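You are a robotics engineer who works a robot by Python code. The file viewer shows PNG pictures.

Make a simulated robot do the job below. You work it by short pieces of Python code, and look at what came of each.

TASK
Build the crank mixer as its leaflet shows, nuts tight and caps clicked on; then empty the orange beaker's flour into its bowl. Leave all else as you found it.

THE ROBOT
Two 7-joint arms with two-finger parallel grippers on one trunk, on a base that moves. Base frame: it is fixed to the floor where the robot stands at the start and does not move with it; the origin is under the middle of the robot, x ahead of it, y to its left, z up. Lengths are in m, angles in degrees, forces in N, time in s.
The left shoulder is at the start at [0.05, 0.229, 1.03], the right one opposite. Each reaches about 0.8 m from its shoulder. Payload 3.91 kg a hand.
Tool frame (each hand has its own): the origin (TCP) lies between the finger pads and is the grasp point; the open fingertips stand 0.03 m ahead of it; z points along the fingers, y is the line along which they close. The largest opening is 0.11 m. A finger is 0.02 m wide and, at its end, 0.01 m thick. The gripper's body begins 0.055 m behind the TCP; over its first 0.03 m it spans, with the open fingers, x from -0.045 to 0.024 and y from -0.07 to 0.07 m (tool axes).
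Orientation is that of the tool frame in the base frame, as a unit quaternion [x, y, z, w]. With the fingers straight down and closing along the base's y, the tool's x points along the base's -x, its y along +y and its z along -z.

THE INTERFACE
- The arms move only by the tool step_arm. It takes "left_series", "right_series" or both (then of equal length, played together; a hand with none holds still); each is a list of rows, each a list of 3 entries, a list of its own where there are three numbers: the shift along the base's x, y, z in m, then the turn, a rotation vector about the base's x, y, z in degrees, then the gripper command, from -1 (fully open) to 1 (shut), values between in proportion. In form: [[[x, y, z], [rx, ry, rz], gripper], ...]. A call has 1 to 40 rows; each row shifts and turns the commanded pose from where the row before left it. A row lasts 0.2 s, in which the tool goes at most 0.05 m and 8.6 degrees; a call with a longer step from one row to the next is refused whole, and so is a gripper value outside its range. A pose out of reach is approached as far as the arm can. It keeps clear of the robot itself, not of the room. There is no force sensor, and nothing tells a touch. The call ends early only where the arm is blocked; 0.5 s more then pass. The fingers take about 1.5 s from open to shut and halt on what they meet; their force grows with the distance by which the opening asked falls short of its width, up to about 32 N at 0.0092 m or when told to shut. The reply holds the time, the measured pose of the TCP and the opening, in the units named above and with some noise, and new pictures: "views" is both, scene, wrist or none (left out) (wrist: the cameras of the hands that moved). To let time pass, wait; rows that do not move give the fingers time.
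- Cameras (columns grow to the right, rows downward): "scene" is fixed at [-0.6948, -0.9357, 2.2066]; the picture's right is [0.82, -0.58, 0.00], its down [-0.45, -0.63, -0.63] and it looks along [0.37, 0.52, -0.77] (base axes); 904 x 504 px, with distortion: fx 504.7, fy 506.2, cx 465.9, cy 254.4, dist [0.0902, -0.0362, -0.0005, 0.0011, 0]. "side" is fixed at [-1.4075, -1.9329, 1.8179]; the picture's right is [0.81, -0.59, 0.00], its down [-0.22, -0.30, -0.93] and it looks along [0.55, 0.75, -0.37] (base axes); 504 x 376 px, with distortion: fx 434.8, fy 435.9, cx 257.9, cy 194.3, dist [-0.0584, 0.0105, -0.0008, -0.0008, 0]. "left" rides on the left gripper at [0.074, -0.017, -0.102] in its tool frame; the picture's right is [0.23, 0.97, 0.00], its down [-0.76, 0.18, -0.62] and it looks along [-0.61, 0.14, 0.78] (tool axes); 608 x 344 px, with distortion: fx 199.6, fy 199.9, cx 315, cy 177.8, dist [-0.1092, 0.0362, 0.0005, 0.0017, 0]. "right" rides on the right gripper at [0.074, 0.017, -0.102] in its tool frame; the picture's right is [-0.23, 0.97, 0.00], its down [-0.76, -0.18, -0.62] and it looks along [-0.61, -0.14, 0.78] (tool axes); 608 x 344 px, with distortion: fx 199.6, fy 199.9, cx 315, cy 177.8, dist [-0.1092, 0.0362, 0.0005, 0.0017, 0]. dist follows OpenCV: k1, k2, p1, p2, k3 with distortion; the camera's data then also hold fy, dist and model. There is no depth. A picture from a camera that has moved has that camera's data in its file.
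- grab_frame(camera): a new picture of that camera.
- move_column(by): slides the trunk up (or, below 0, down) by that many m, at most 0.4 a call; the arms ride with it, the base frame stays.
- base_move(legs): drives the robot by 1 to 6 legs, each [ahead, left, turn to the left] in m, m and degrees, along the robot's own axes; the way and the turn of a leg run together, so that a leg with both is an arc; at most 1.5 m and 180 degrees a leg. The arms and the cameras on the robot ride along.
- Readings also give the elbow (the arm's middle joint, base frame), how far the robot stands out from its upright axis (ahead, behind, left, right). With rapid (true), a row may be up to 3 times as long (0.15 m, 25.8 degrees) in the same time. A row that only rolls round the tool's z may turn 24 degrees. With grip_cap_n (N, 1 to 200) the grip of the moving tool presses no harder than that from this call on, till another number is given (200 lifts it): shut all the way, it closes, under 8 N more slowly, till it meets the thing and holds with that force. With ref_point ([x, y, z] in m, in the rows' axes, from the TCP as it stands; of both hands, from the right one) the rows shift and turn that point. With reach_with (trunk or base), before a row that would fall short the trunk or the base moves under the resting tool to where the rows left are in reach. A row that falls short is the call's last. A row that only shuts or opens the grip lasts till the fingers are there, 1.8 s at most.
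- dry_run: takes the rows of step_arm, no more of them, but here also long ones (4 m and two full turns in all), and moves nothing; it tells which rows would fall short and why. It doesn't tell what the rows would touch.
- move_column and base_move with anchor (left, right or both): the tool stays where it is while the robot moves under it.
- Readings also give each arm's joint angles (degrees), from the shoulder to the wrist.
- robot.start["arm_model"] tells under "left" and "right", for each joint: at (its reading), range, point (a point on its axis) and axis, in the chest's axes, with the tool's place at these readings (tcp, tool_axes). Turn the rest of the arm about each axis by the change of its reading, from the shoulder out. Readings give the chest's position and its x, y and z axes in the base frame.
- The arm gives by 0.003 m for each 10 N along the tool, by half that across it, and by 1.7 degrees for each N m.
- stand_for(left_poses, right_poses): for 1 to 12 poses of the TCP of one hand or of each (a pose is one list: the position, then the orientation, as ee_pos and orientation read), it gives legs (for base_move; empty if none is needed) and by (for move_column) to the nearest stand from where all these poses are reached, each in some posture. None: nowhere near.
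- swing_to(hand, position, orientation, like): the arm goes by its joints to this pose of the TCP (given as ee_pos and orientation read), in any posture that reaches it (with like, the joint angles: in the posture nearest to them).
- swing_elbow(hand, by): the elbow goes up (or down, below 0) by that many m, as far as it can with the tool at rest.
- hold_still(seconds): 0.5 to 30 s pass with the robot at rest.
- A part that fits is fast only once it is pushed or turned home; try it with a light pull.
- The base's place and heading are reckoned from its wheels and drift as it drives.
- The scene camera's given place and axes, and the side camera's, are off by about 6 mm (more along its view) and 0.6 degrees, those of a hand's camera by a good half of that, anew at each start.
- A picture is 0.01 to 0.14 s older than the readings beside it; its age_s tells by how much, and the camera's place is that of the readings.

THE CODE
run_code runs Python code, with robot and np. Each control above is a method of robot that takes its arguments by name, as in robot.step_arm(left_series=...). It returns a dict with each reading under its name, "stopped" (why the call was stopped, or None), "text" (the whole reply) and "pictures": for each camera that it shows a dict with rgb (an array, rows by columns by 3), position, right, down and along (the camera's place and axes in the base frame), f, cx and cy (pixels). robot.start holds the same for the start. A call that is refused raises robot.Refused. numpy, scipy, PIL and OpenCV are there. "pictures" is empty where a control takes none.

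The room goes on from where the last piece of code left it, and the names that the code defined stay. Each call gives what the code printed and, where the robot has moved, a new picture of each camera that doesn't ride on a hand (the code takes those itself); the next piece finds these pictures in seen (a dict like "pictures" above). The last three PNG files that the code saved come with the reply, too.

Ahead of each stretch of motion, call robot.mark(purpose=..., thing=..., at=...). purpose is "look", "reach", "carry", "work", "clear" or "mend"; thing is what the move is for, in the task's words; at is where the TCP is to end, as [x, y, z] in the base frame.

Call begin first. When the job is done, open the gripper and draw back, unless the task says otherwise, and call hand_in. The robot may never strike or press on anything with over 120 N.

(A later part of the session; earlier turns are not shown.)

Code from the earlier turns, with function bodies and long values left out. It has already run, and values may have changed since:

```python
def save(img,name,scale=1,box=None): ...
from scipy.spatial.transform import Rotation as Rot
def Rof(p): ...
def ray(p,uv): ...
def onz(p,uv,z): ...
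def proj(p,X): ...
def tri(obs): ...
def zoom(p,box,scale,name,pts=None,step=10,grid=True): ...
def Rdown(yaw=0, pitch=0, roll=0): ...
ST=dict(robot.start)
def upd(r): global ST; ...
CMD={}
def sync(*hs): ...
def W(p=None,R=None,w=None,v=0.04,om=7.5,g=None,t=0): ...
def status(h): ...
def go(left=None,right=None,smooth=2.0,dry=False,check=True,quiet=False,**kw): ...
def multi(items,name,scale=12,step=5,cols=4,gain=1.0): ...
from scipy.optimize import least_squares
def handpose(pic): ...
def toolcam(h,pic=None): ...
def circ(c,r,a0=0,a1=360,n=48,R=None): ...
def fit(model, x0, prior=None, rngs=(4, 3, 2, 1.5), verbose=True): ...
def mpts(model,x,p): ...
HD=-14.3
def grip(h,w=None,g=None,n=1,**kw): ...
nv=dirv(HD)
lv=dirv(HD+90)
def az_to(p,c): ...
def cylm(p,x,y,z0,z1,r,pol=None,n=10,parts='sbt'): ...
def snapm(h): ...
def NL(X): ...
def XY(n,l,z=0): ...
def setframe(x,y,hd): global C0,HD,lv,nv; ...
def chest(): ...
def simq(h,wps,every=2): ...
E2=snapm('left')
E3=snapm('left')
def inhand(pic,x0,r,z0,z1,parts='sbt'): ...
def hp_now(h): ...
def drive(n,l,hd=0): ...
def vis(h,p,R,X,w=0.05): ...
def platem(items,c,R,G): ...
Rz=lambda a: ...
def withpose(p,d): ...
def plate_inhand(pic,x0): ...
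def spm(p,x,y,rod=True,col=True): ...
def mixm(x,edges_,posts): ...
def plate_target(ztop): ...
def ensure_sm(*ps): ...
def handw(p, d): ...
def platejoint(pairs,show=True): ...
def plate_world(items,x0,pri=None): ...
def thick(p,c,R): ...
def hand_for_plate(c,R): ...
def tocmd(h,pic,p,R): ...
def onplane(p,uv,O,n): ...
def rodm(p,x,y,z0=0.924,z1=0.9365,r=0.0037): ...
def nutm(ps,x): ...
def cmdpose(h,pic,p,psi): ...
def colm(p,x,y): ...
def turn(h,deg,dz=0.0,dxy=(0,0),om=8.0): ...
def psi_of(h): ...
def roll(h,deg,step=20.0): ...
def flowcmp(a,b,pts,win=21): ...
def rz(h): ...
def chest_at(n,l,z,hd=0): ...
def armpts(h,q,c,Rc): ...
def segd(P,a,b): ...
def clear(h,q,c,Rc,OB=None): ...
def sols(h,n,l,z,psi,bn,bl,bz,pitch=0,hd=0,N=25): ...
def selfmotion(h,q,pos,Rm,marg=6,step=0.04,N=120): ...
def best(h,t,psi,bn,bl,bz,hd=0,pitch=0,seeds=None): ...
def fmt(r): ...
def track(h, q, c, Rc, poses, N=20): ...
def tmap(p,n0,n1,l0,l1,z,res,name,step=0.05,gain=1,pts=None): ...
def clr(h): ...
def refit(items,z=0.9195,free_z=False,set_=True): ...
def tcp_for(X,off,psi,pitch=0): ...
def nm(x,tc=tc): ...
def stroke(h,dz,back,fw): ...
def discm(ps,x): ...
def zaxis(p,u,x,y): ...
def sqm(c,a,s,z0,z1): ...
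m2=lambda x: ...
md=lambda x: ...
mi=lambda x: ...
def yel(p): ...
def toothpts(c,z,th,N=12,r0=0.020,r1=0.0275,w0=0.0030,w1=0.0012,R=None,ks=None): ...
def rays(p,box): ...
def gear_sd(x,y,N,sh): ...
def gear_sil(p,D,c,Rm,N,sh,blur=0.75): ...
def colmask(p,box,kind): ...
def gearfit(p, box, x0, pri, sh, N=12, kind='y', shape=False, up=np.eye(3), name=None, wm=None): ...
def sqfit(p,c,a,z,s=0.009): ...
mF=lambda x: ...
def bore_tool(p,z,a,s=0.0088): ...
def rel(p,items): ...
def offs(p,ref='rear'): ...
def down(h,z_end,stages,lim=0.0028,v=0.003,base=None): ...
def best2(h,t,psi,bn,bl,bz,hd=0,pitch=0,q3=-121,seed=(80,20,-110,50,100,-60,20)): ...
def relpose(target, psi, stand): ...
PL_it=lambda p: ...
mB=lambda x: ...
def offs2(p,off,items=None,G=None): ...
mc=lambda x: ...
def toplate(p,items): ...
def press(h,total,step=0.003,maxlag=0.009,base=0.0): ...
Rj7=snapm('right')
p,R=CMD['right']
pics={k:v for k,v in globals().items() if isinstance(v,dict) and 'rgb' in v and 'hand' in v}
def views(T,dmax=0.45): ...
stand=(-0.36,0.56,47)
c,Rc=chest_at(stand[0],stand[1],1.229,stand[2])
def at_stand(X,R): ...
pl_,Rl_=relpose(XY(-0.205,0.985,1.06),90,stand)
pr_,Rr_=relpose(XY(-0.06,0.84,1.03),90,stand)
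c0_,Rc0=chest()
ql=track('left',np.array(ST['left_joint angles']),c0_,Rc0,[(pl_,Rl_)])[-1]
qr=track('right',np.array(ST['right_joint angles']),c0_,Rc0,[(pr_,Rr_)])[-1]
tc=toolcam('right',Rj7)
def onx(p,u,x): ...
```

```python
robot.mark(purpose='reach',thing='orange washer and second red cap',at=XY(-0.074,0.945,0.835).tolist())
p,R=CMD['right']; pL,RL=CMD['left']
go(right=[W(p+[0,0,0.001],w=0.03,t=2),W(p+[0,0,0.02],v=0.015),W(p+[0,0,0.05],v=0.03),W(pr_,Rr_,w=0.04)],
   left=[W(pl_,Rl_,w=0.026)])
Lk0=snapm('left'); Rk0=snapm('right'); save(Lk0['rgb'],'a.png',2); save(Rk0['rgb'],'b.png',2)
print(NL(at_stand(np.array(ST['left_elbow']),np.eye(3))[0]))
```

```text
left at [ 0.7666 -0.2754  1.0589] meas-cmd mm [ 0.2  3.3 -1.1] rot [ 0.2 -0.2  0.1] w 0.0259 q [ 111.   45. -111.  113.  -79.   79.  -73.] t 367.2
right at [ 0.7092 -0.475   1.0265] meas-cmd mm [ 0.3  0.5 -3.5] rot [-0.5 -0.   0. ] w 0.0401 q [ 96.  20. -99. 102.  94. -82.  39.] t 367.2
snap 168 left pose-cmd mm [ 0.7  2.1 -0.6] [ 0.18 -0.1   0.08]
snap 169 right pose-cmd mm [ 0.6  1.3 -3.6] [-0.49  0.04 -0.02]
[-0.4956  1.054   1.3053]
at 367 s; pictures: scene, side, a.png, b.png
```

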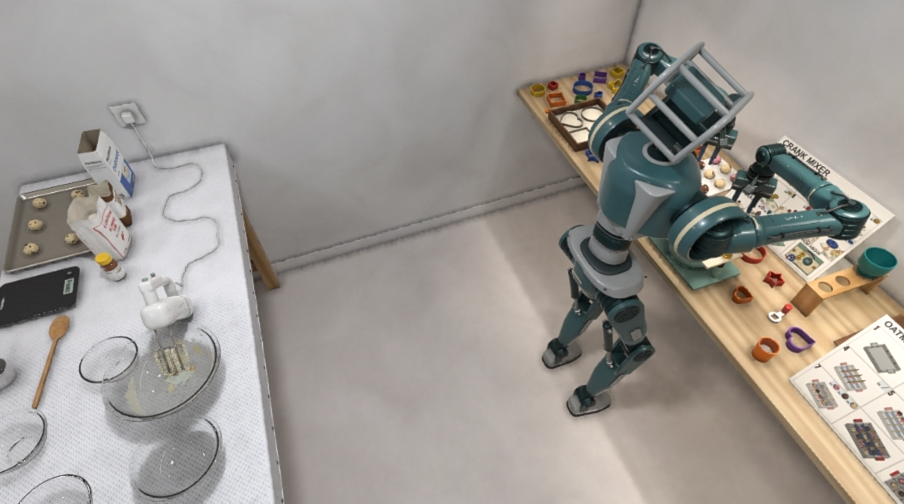

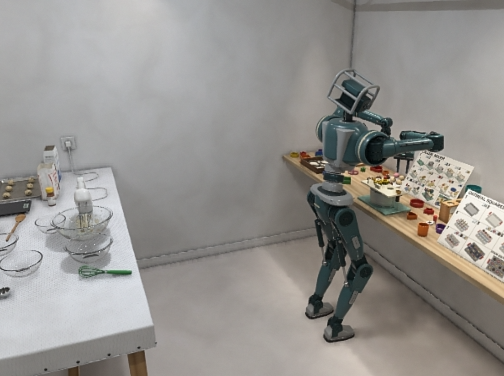

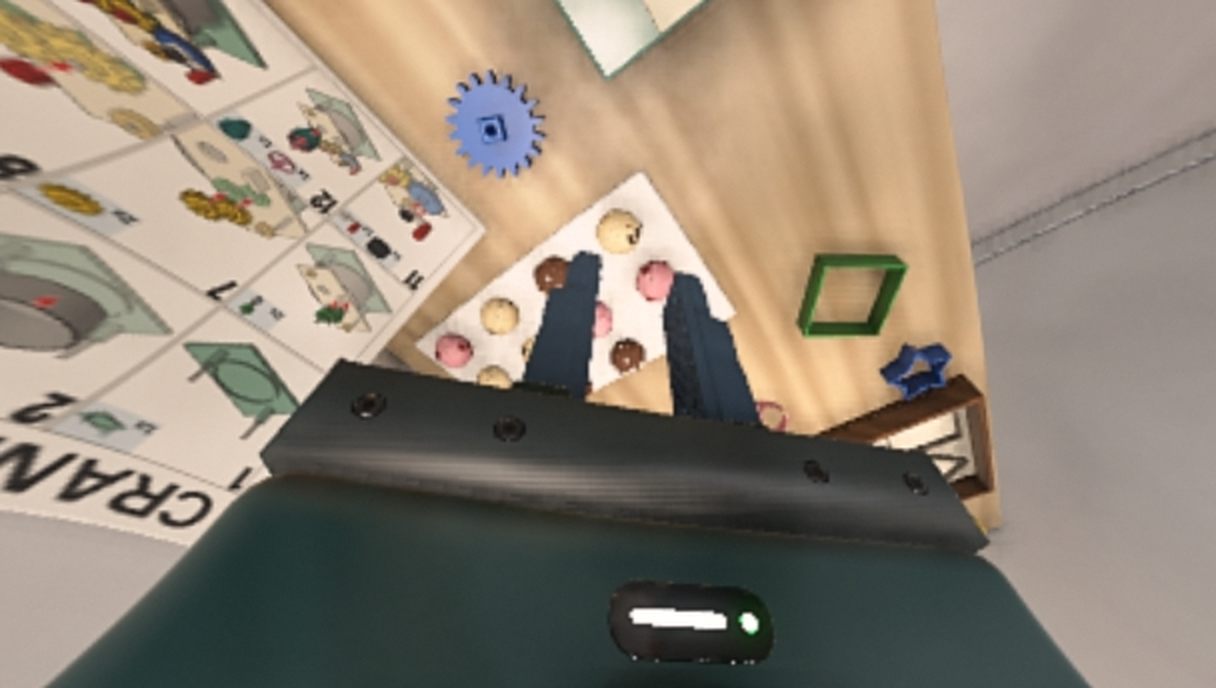

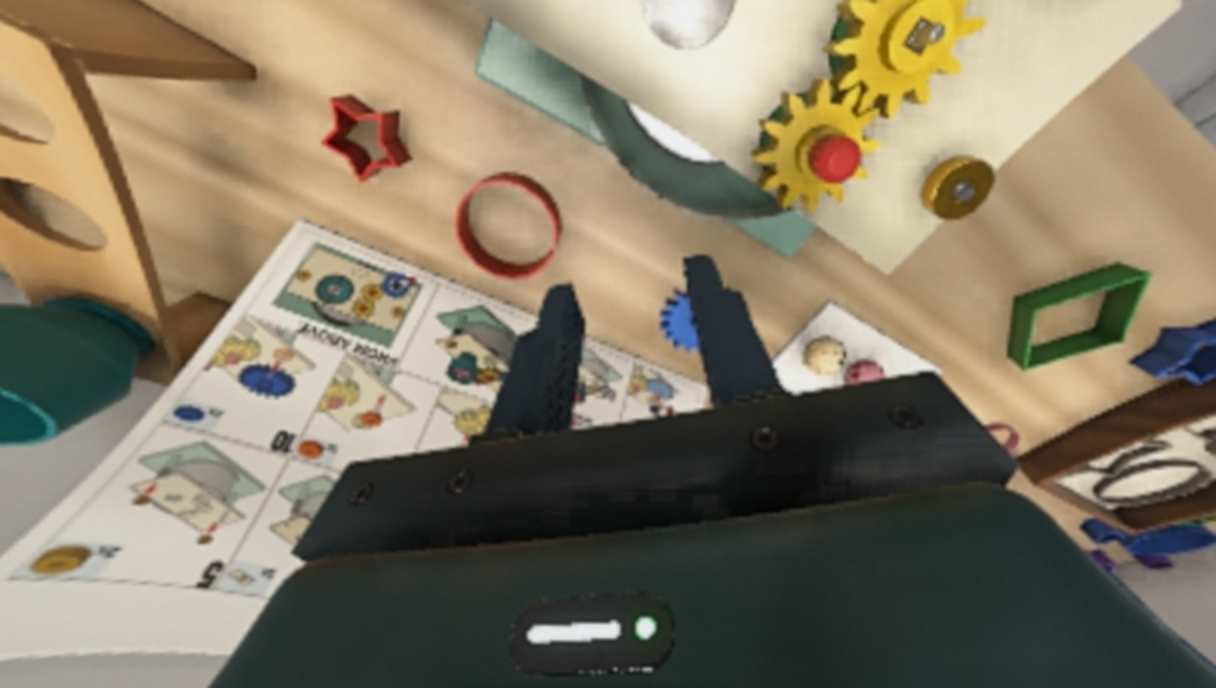

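```python
def leg_between(a,b):
    dth=np.radians(b[2]-a[2]); d=Rz(-a[2])[:2,:2]@(np.array(b[:2])-np.array(a[:2]))
    if abs(dth)<1e-6: v=d
    else: v=np.linalg.solve(np.array([[np.sin(dth),-(1-np.cos(dth))],[1-np.cos(dth),np.sin(dth)]])/dth,d)
    return [float(v[0]),float(v[1]),float(np.degrees(dth))]
def drive2(stands):
    a=list(ST['robot x, y, heading']); legs=[]
    for s in stands:
        b=list(XY(s[0],s[1])[:2])+[HD+s[2]]; legs.append(leg_between(a,b)); a=b
    pre={h:hp_now(h) for h in CMD}
    r=upd(robot.base_move(legs=legs)); b1=ST['robot x, y, heading']; print('base',b1,NL(np.r_[b1[:2],0]),round(b1[2]-HD,1),'t',ST['t'])
    post={h:hp_now(h) for h in CMD}
    yaw=np.mean([Rot.from_matrix(post[h][1]@pre[h][1].T).as_rotvec()[2] for h in CMD]); Rr=Rot.from_rotvec([0,0,yaw]).as_matrix()
    t=np.mean([post[h][0]-Rr@pre[h][0] for h in CMD],0); t[2]=0
    for h in CMD: CMD[h]=(Rr@CMD[h][0]+t,Rr@CMD[h][1])
    if r.get('stopped'): sync('left','right')
    for h in CMD: status(h)
drive2([(-0.355,0.28,22),(-0.36,0.55,47)])
Lk1=snapm('left'); Rk1=snapm('right'); save(Lk1['rgb'],'a.png',2); save(Rk1['rgb'],'b.png',2); print(NL(np.array(ST['left_elbow'])))
```

```text
base [0.3902, 0.1776, 34.2] [-0.3648  0.5452  0.    ] 47.8 t 372.4
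left at [0.6343 0.5587 1.0596] meas-cmd mm [-1.1  2.3 -0.4] rot [0.2 0.1 0.1] w 0.0259 q [ 110.   45. -111.  113.  -79.   79.  -73.] t 372.4
right at [0.7427 0.3839 1.0269] meas-cmd mm [-1.   1.6 -3.1] rot [-0.3 -0.4  0.1] w 0.0401 q [ 96.  20. -99. 102.  94. -82.  39.] t 372.4
snap 170 left pose-cmd mm [-1.4  1.1 -0.7] [0.11 0.14 0.03]
snap 171 right pose-cmd mm [-0.3  2.1 -3.4] [-0.34 -0.34  0.03]
[-0.5081  1.0366  1.2999]
at 372 s; pictures: scene, side, a.png, b.png
```

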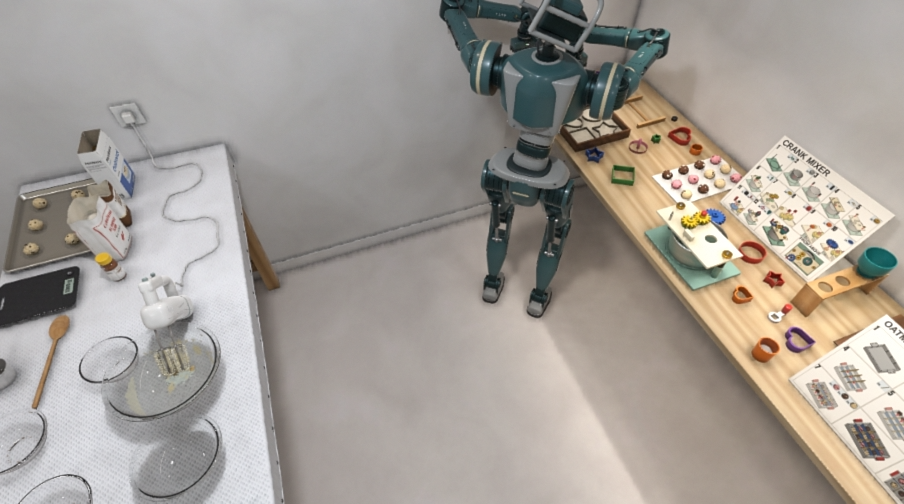

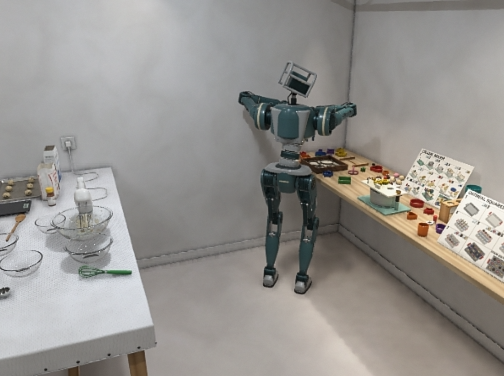

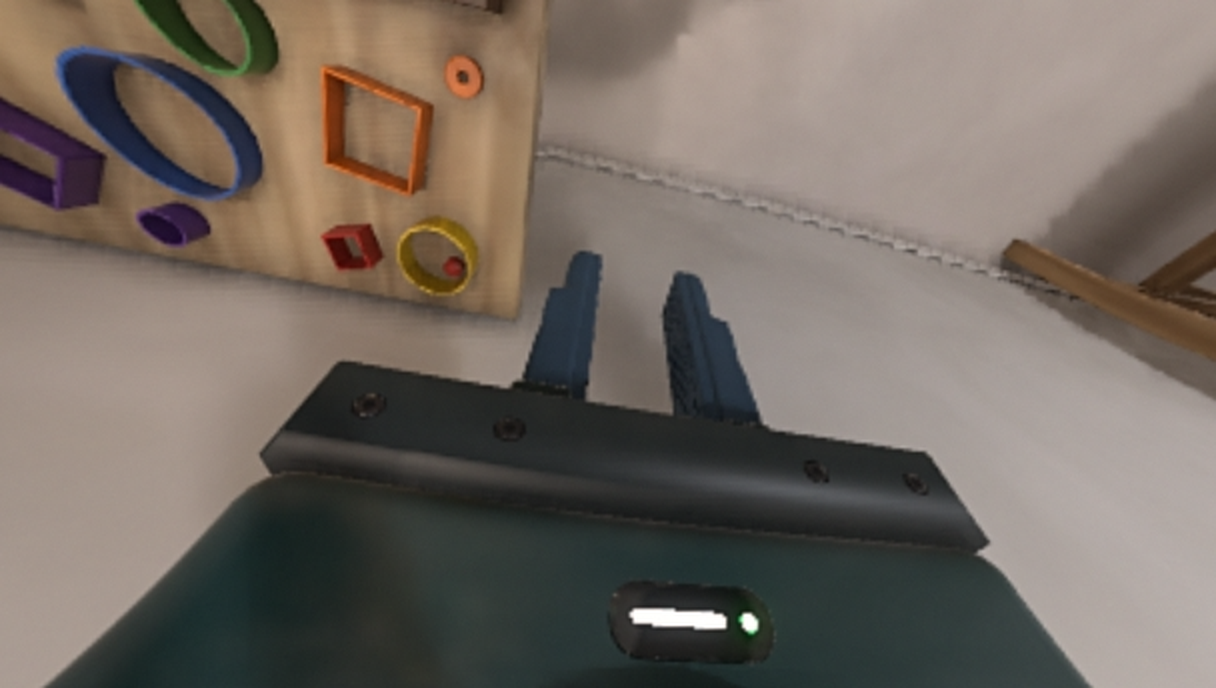

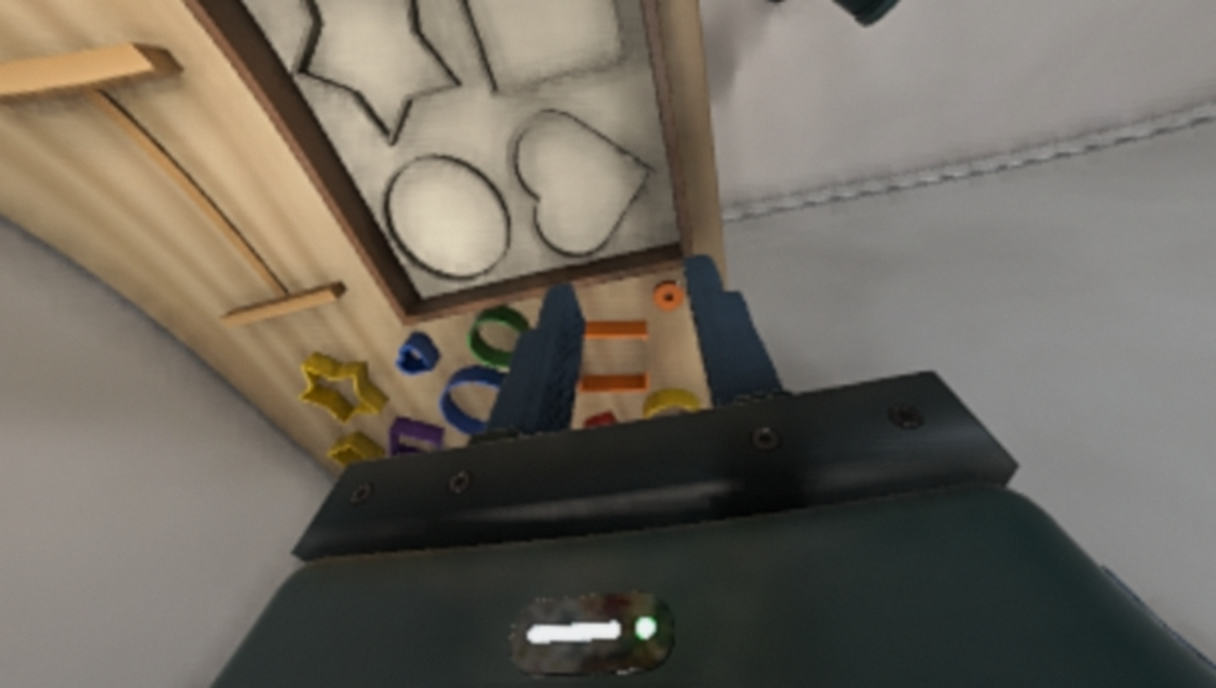

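```python
Xw,e=tri([(Lk1,(231.5,38.5)),(Rk1,(334.5,148))]); print(NL(Xw),e)
mw=lambda x:sum([cylm(p,x[0],x[1],0.802,x[2],x[3],parts='bt',n=12) for p in(Lk1,Rk1)],[])
xw=fit(mw,[Xw[0],Xw[1],0.809,0.0135],[.003,.003,.004,.002],(3,2,1.5)); print(NL(xw[:3]))
Xc=onz(Lk1,(227.5,133.5),0.808)
mc=lambda x:cylm(Lk1,x[0],x[1],0.802,0.8125,0.0087,parts='bt',n=12)
xc=fit(mc,Xc[:2],[.003,.003],(2,1.5)); print('cap',NL(np.r_[xc,0]))
Xr=onz(Lk1,(218.5,128),0.815)
mr=lambda x:cylm(Lk1,x[0],x[1],0.802,x[2],x[3],parts='bts',n=14)
xring=fit(mr,[Xr[0],Xr[1],0.828,0.034],[.005,.005,.006,.003],(4,3,2,1.5)); print('ring',NL(xring[:3]))
print('wall',NL(onz(Lk1,(258,159.5),0.802)),NL(onz(Lk1,(100,130),0.802)),'tray',NL(onz(Rk1,(330,135),0.84)),NL(onz(Lk1,(248,7),0.802)))
multi([(Lk1,(215,22,250,57),mpts(mw,xw,Lk1)),(Rk1,(318,130,353,165),mpts(mw,xw,Rk1)),(Lk1,(193,100,248,155),np.vstack([mpts(mc,xc,Lk1),mpts(mr,xring,Lk1)]))],'a.png',scale=9,gain=1.3)
```

```text
[-0.08    0.9449  0.8069] [array([-0.5,  0.2]), array([ 0.3, -0.4])]
fit [0.7612 0.499  0.811  0.0115] sd mm [0.26 0.25 1.03 0.23] n 47 med px 0.27
[-0.0801  0.9449  0.811 ]
fit [0.8067 0.6558] sd mm [0.36 0.34] n 24 med px 0.22
cap [-0.0729  1.1081  0.    ]
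fit [0.8125 0.6382 0.8351 0.0303] sd mm [0.4  0.37 1.03 0.23] n 54 med px 0.19
ring [-0.0631  1.0924  0.8351]
wall [-0.137   1.1622  0.802 ] [0.1949 1.1619 0.802 ] tray [-0.0769  0.9012  0.84  ] [-0.102   0.9005  0.802 ]
at 372 s; pictures: a.png
```

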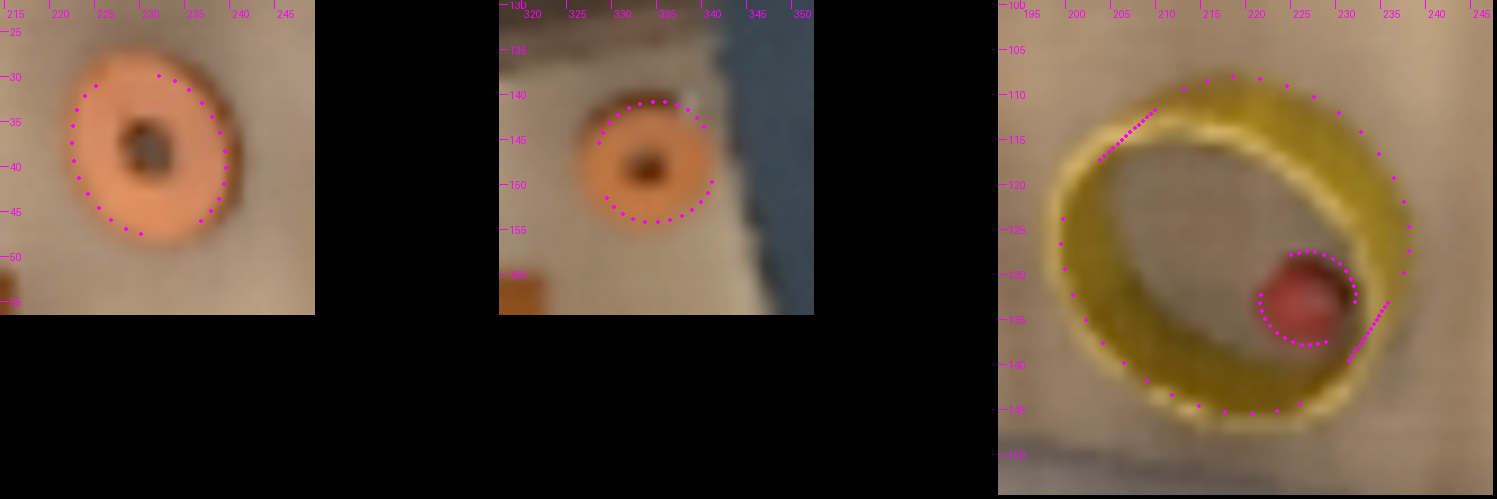

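```python
WS=np.r_[Xw[:2],0]
robot.mark(purpose='reach',thing='orange washer',at=(WS+[0,0,0.834]).tolist())
pL,RL=CMD['left']
wr=[W(WS+[0,0,0.95]-0.015*lv,Rdown(HD+90),w=0.04,v=0.035),W(WS+[0,0,0.90],v=0.025),W(WS+[0,0,0.872],v=0.012)]
go(right=wr,left=[W(pL-0.035*nv-0.015*lv,v=0.015)])
Rk2=snapm('right'); save(Rk2['rgb'],'a.png',2); print(NL(np.array(ST['left_elbow'])))
mw=lambda x:cylm(Rk2,x[0],x[1],0.802,x[2],x[3],parts='bt',n=14)+[(Rk2,circ([x[0],x[1],x[2]],x[4],0,360,14))]
xw=fit(mw,[WS[0],WS[1],0.809,0.0137,0.0045],[.003,.003,.004,.001,.001],(4,3,2,1.5)); print(NL(xw[:3]))
zoom(Rk2,(285,100,345,155),12,'b.png',mpts(mw,xw,Rk2))
```

```text
left at [0.598  0.5542 1.0583] meas-cmd mm [ 0.1  4.1 -1.7] rot [0.2 0.1 0.1] w 0.0259 q [ 112.   51. -111.  121.  -80.   80.  -71.] t 375.6
right at [0.7606 0.5014 0.8663] meas-cmd mm [-0.7  2.5 -5.7] rot [-0.5 -0.4 -0. ] w 0.0401 q [  77.   -4. -106.   58.   86.  -72.   22.] t 375.6
snap 172 right pose-cmd mm [-0.8  2.7 -5.5] [-0.47 -0.28 -0.  ]
[-0.5411  1.036   1.2965]
fit [0.7638 0.5015 0.8033 0.0139 0.0045] sd mm [0.19 0.29 0.94 0.22 0.13] n 42 med px 0.13
[-0.0782  0.948   0.8033]
at 376 s; pictures: scene, side, a.png, b.png
```

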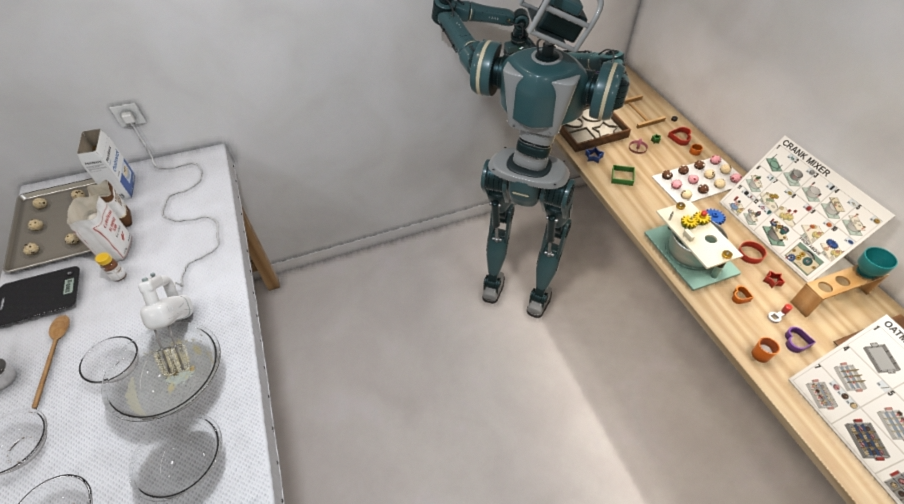

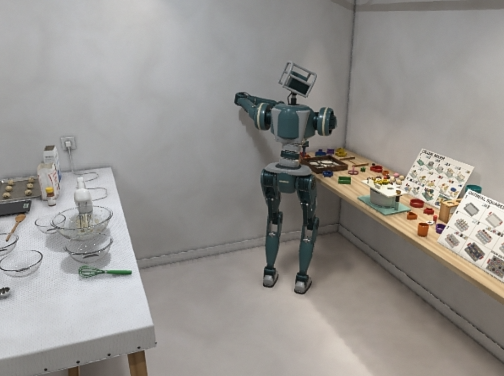

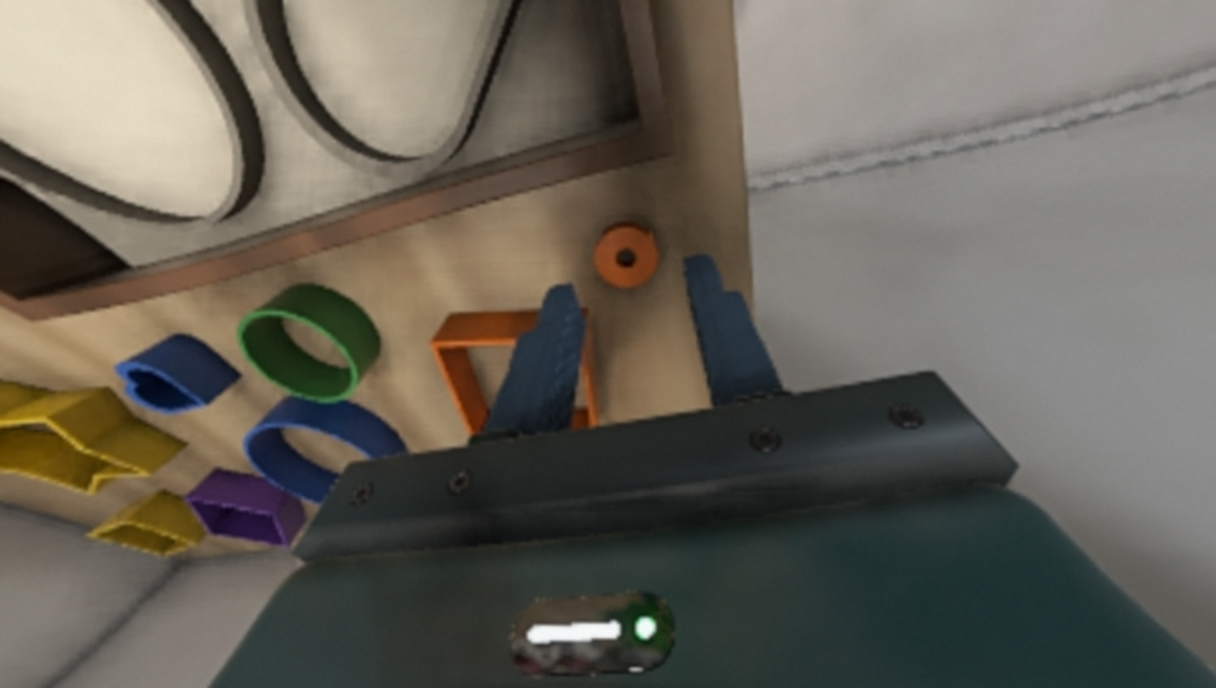

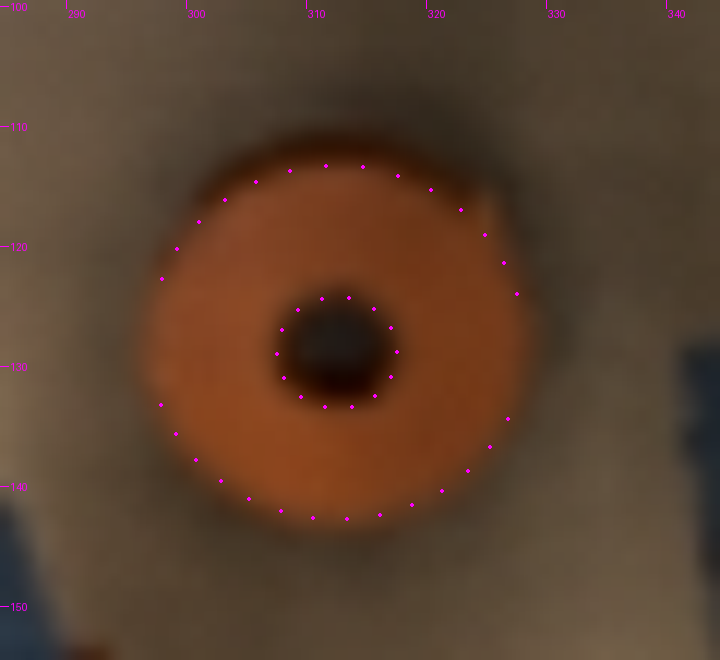

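```python
def washm(p,x,y,zb,zt,r,rh):
    a=az_to(p,[x,y,0]); return [(p,circ([x,y,zt],r,a-60,a+60,12)),(p,circ([x,y,zt],r,a+110,a+250,12)),(p,circ([x,y,zt],rh,0,360,14)),(p,circ([x,y,zb],r,a-45,a+45,10))]
X0=onz(Rk2,(312.5,128.6),0.810)
mw=lambda x:washm(Rk2,x[0],x[1],0.802,x[2],x[3],x[4])
xw=fit(mw,[X0[0],X0[1],0.810,0.0134,0.0043],[.003,.003,.003,.001,.001],(1.5,1.5,1.2)); print(NL(xw[:3]))
zoom(Rk2,(285,100,345,155),10,'b.png',mpts(mw,xw,Rk2))
pt=np.array([xw[0],xw[1],0.8342]); pc,Rcmd=cmdpose('right',Rk2,pt,90)
go(right=[W(pc+[0,0,0.010],Rcmd,w=0.037,v=0.012),W(pc,v=0.005)],smooth=1.5)
Rk3=snapm('right'); hp,hR=handpose(Rk3)
mw=lambda x:washm(Rk3,x[0],x[1],x[2],x[2]+xw[2]-0.802,xw[3],xw[4])
x3=fit(mw,[xw[0],xw[1],0.802],[.003,.003,.001],(2.5,1.5,1.2)); it=hR.T@(x3-hp); print(it*1000)
zoom(Rk3,(285,115,345,175),10,'a.png',mpts(mw,x3,Rk3))
```

```text
fit [0.7623 0.4988 0.8095 0.0135 0.0043] sd mm [0.15 0.21 0.56 0.12 0.12] n 48 med px 0.07
[-0.079   0.9451  0.8095]
right at [0.7629 0.4983 0.8371] meas-cmd mm [-0.3  2.2 -2.6] rot [-0.2 -0.5  0.2] w 0.0371 q [  74.   -5. -106.   54.   85.  -68.   20.] t 377.2
snap 173 right pose-cmd mm [ 0.4  3.1 -3.6] [-0.18 -0.39  0.05]
fit [0.7624 0.4983 0.8021] sd mm [0.18 0.28 0.57] n 45 med px 0.06
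[ 1.3001  0.9522 34.0803]
at 377 s; pictures: scene, side, b.png, a.png
```

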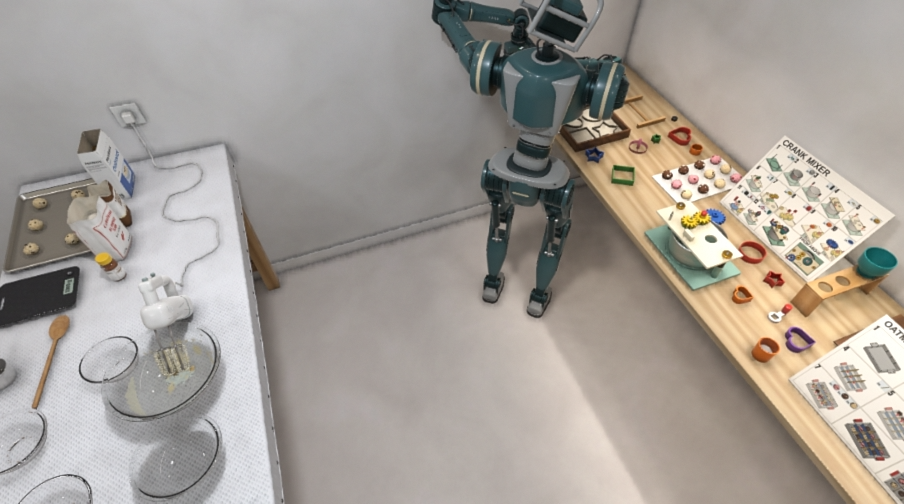

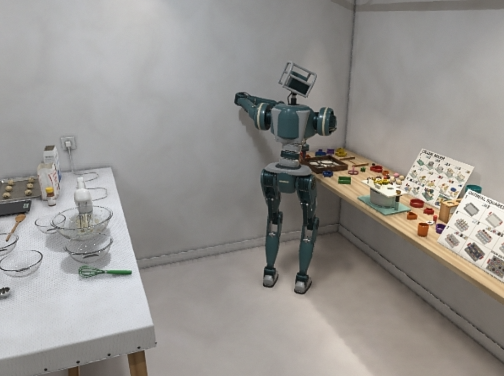

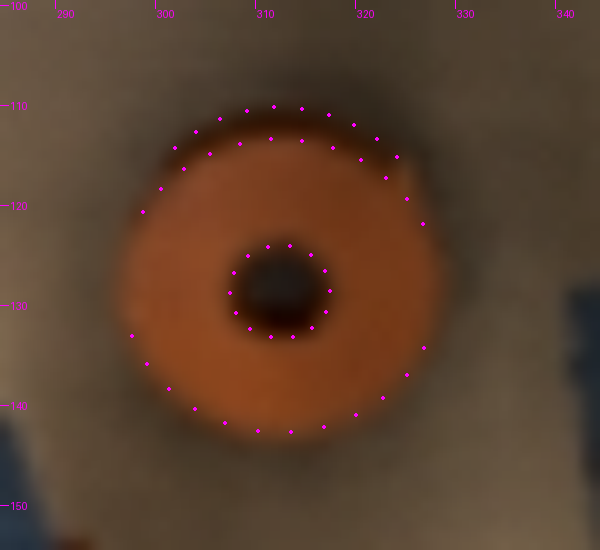

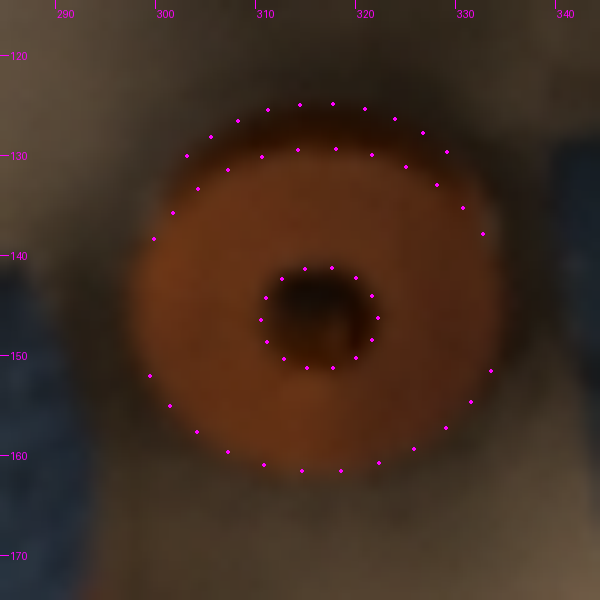

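```python
p,R=CMD['right']
go(right=[W(p+[0,0,-0.0027]-0.0006*lv,t=1)],smooth=0.5)
grip('right',g=1)
Rk4=snapm('right'); WZ=handpose(Rk4)[0][2]-0.802; print(WZ)
stM=(-0.31,0.02,0)
pr_,Rr_=relpose(XY(0.0,-0.17,1.03),0,stM); print(NL(pr_))
robot.mark(purpose='reach',thing='second red cap',at=XY(-0.073,1.103,0.835).tolist())
p,R=CMD['right']; pL,RL=CMD['left']
RP=Rdown(HD+90,12); CR=XY(-0.068,1.098)
wr=[W(p+[0,0,0.02],v=0.015),W(p+[0,0,0.10]-0.02*lv),W(XY(-0.04,0.80,1.0),v=0.048),W(pr_,Rr_,v=0.048)]
wl=[W(pL,t=6),W(XY(-0.11,1.04,1.0),RP,w=0.025,v=0.04),W(CR+[0,0,0.93]-0.012*lv,v=0.03),W(CR+[0,0,0.895]-0.008*lv,v=0.014)]
simq('left',wl,3)
go(right=wr,left=wl)
Lk2=snapm('left'); save(Lk2['rgb'],'a.png',2); print(NL(np.array(ST['left_elbow'])))
Rk5=snapm('right'); save(Rk5['rgb'],'b.png',2)
```

```text
right at [0.7626 0.4982 0.8328] meas-cmd mm [-0.4  2.7 -4.2] rot [-0.2 -0.5  0.2] w 0.0371 q [  73.   -5. -106.   54.   84.  -68.   21.] t 378.0
right at [0.7624 0.4976 0.8341] meas-cmd mm [-0.6  2.1 -2.9] rot [-0.2 -0.5  0.2] w 0.0264 q [  73.   -5. -106.   54.   84.  -68.   20.] t 378.6
snap 174 right pose-cmd mm [ 0.   2.6 -4. ] [-0.21 -0.45  0.06]
0.03106297922694856
[-0.016   0.6478  1.03  ]
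[-0.251  0.956  1.06 ] [ 106.   52. -105.  121.  -82.   83.  -70.] elbow [-0.54  1.04  1.28] 0.0
[-0.251  0.956  1.06 ] [ 104.   52. -102.  121.  -83.   85.  -70.] elbow [-0.54  1.04  1.27] 0.0
[-0.251  0.956  1.06 ] [ 102.   52. -100.  121.  -84.   86.  -70.] elbow [-0.54  1.04  1.27] 0.0
[-0.2    0.986  1.039] [  99.   44. -101.  110.  -90.   85.  -72.] elbow [-0.49  1.04  1.26] 0.0
[-0.114  1.039  0.997] [  93.   28. -103.   86.  -98.   81.  -79.] elbow [-0.41  1.03  1.24] 0.0
[-0.073  1.08   0.937] [  85.   19. -102.   65. -101.   75.  -89.] elbow [-0.36  1.01  1.2 ] 0.0
[-0.068  1.09   0.898] [  80.   16. -101.   57. -103.   72.  -92.] elbow [-0.35  1.    1.17] 0.0
[-0.068  1.09   0.895] [  79.   16. -100.   56. -104.   72.  -93.] elbow [-0.35  1.    1.17] 0.0
left at [0.8074 0.6401 0.8948] meas-cmd mm [ 0.2  3.  -0.2] rot [0.1 0.1 0. ] w 0.0259 q [  85.   14. -114.   56.  -92.   66.  -92.] t 383.3
right at [0.7539 0.197  1.026 ] meas-cmd mm [ 0.5  1.9 -4. ] rot [-0.2 -0.1  0.4] w 0.0265 q [  99.   56. -103.  136.   90.  -83.   79.] t 383.3
snap 175 left pose-cmd mm [ 0.8  2.7 -0.2] [0.08 0.07 0.09]
[-0.3382  0.9995  1.1957]
snap 176 right pose-cmd mm [ 1.2  2.6 -4.5] [-0.28 -0.05  0.32]
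at 383 s; pictures: scene, side, a.png, b.png
```

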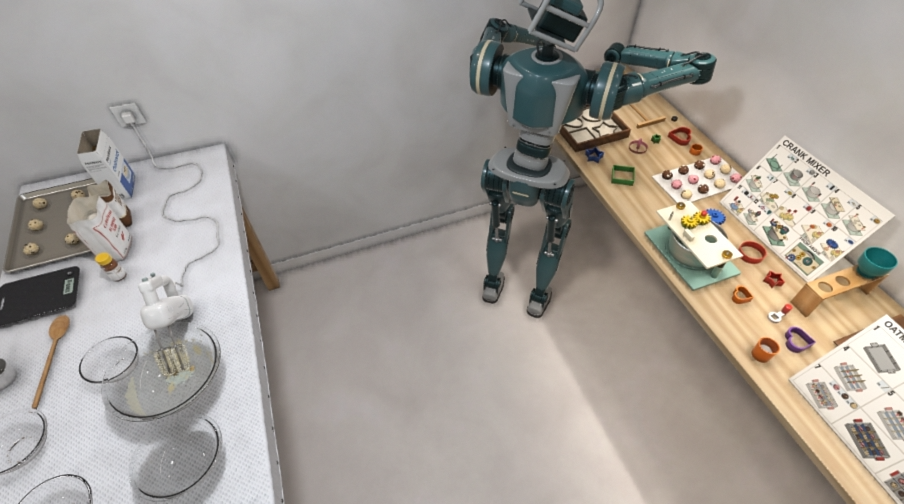

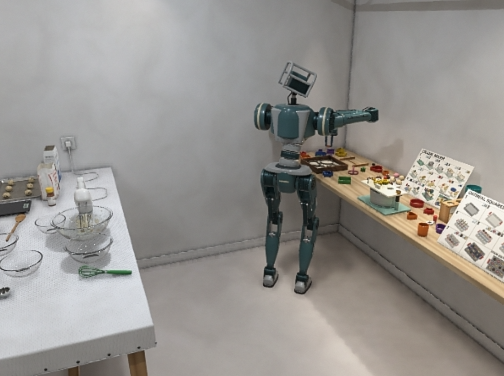

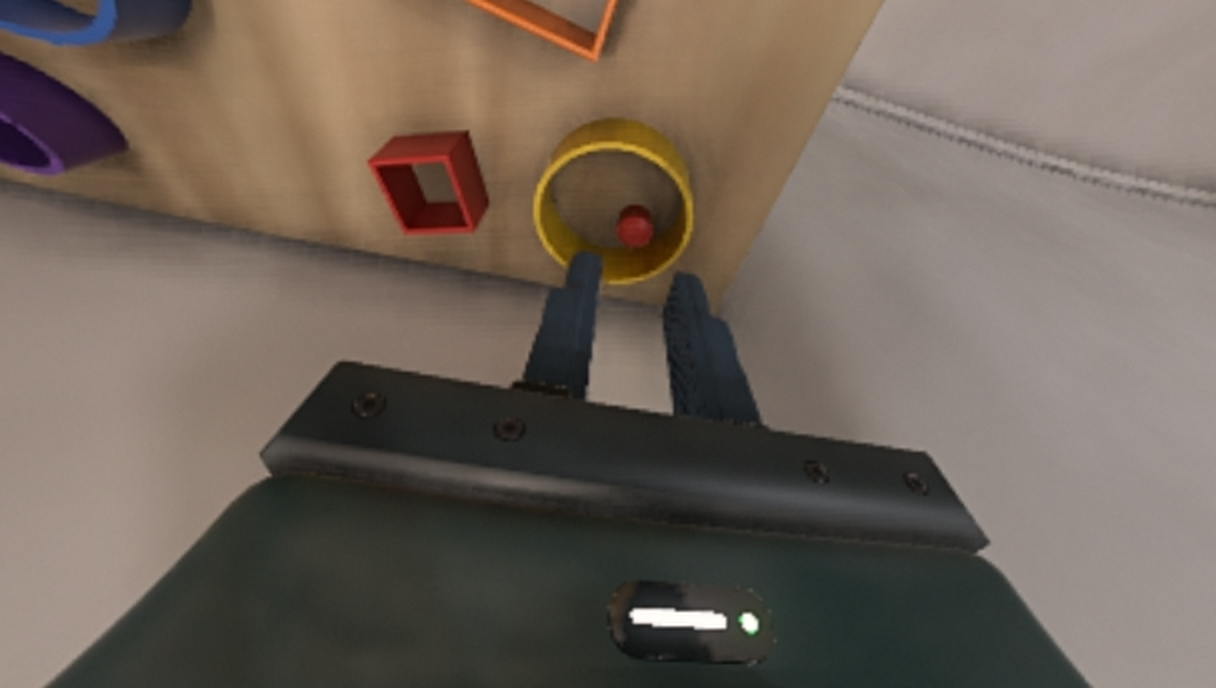

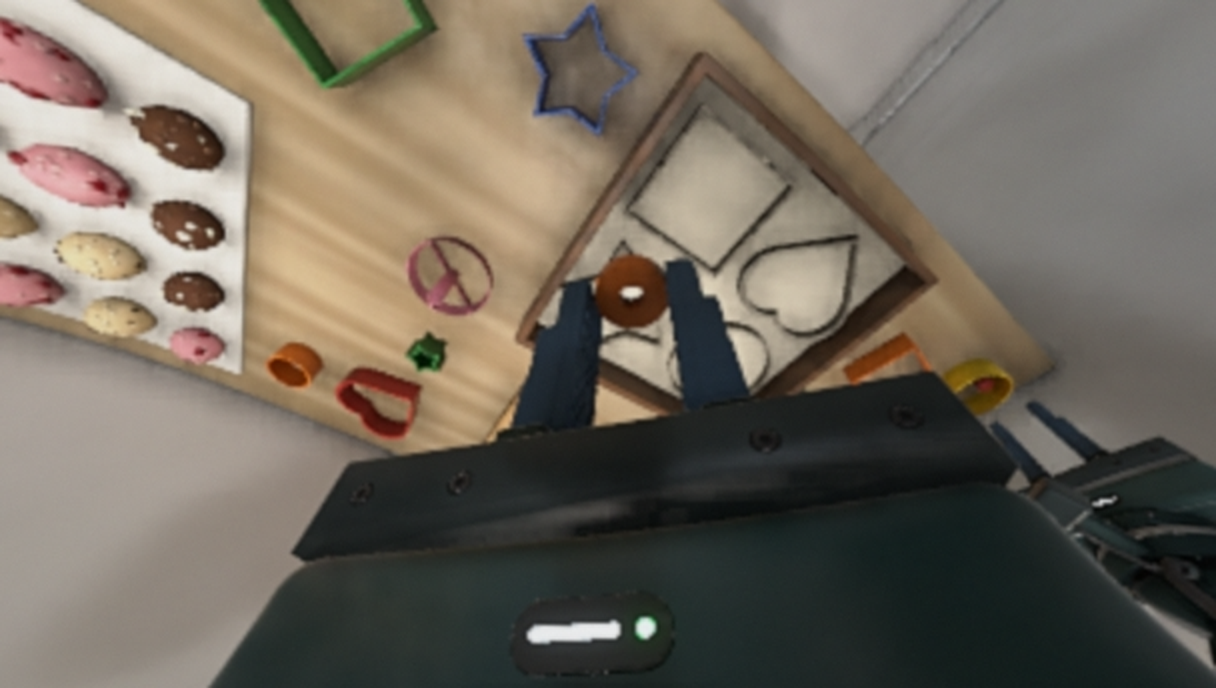

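```python
Xc=onz(Lk2,(317.5,114),0.808)
mc=lambda x:cylm(Lk2,x[0],x[1],0.802,0.8125,0.0087,parts='bt',n=12)
xc=fit(mc,Xc[:2],[.003,.003],(2.5,1.5)); print('cap',NL(np.r_[xc,0]))
Xr=onz(Lk2,(307,106),0.835)
def mr(x):
    a=az_to(Lk2,[x[0],x[1],0]); return [(Lk2,circ([x[0],x[1],x[2]],x[3]-x[4],a-60,a+60,14)),(Lk2,circ([x[0],x[1],x[2]],x[3],a+70,a+130,10)),(Lk2,circ([x[0],x[1],x[2]],x[3],a-130,a-70,10)),(Lk2,circ([x[0],x[1],0.802],x[3],a-50,a+50,14)),(Lk2,circ([x[0],x[1],0.802],x[3]-x[4],a-160,a-110,8))]
xring=fit(mr,[Xr[0],Xr[1],0.835,0.031,0.002],[.005,.005,.004,.003,.001],(3,2,1.5)); print('ring',NL(xring[:3]))
print('wall',NL(onz(Lk2,(358,157),0.802)),NL(onz(Lk2,(150,122),0.802)))
zoom(Lk2,(255,50,360,150),9,'a.png',np.vstack([mpts(mc,xc,Lk2),mpts(mr,xring,Lk2)]))
```

```text
fit [0.8107 0.6571] sd mm [0.17 0.15] n 24 med px 0.11
cap [-0.0692  1.1103  0.    ]
fit [0.8182 0.6338 0.8357 0.0313 0.0022] sd mm [0.14 0.37 0.99 0.27 0.37] n 36 med px 0.39
ring [-0.0565  1.0894  0.8357]
wall [-0.1334  1.1615  0.802 ] [0.1162 1.1685 0.802 ]
at 383 s; pictures: a.png
```

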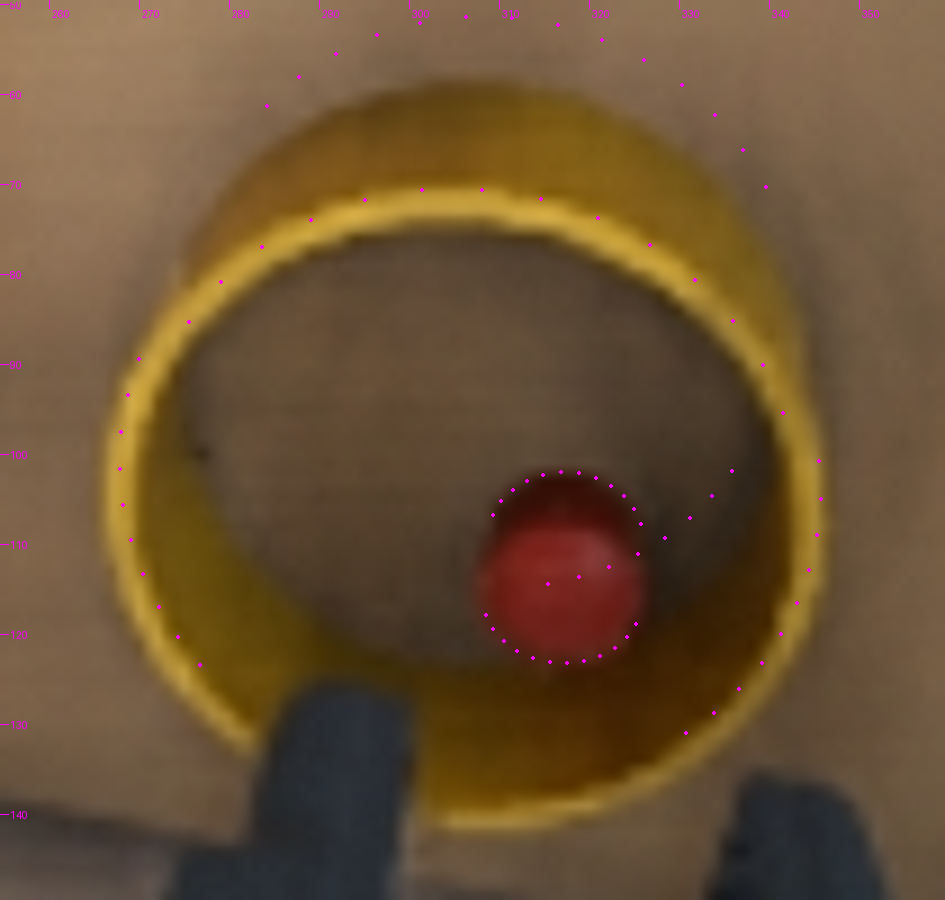

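```python
def cfit(groups,x0,pri):
    # groups: (pic, pixels, zfun(x), rfun(x))
    def res(x):
        o=[]
        for p,U,zf,rf in groups:
            for u in U: o.append((np.linalg.norm(onz(p,u,zf(x))[:2]-x[:2])-rf(x))/0.0004)
        return np.r_[o,(x-np.array(x0))/np.array(pri)]
    s=least_squares(res,x0,x_scale=1e-3); print(s.x.round(4),np.abs(s.fun).max().round(2)); return s.x
G=[(Lk2,[(266.3,101),(346,104),(304,70.3),(307,141.5),(280,80),(336,127)],lambda x:x[2],lambda x:x[3]),
   (Lk2,[(269.8,101),(342.5,104),(304,74.3)],lambda x:x[2],lambda x:x[3]-x[4]),
   (Lk2,[(306,58.3),(285,65),(330,66.5)],lambda x:0.802,lambda x:x[3]),
   (Lk2,[(303,123.3),(285,114.5),(277,100)],lambda x:0.802,lambda x:x[3]-x[4])]
xring=cfit(G,[Xr[0],Xr[1],0.828,0.033,0.0025],[.01,.01,.01,.005,.002]); print(NL(xring[:3]), NL(np.r_[xc,0]), np.linalg.norm(xc-xring[:2]))
```

```text
[0.8198 0.6422 0.8275 0.034  0.0025] 5.02
[-0.0569  1.098   0.8275] [-0.0692  1.1103  0.    ] 0.017442531481842355
at 383 s; pictures: none, as the robot has not moved
```

```python
def tipcmd(h,pic,X,R): return tocmd(h,pic,np.array(X)-R@[0,0,0.03],R)
CAP=np.r_[xc,0]; RC=np.r_[xring[:2],0]
E0=RC+(CAP-RC)*0.15
pa,Ra_=tipcmd('left',Lk2,E0+[0,0,0.842]+0.002*lv,RP); pb,_=tipcmd('left',Lk2,E0+[0,0,0.8195]+0.002*lv,RP); pc,_=tipcmd('left',Lk2,CAP+[0,0,0.8195]+0.0008*lv,RP)
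go(left=[W(pa,Ra_,w=0.025,v=0.012),W(pb,v=0.008),W(pb,t=0.5),W(pc,v=0.004)],smooth=1)
Lk3=snapm('left'); hp,hR=handpose(Lk3)
mc=lambda x:cylm(Lk3,x[0],x[1],0.802,0.8125,0.0087,parts='bt',n=12)
xc3=fit(mc,xc,[.003,.003],(2.5,1.5)); print('cap',NL(np.r_[xc3,0]),'tip',NL(hp+hR@[0,0,0.03]))
zoom(Lk3,(250,70,380,190),8,'a.png',mpts(mc,xc3,Lk3))
```

```text
left at [0.8125 0.6435 0.8489] meas-cmd mm [ 3.8 -5.6 -0.2] rot [-0.4 -0.3 -0.1] w 0.0248 q [  79.   10. -114.   46.  -92.   62.  -96.] t 385.5
snap 177 left pose-cmd mm [ 4.4 -5.7  0. ] [-0.44 -0.27 -0.02]
fit [0.8114 0.6559] sd mm [0.2  0.15] n 20 med px 0.22
cap [-0.0684  1.1093  0.    ] tip [-0.0635  1.1035  0.8197]
at 386 s; pictures: scene, side, a.png
```

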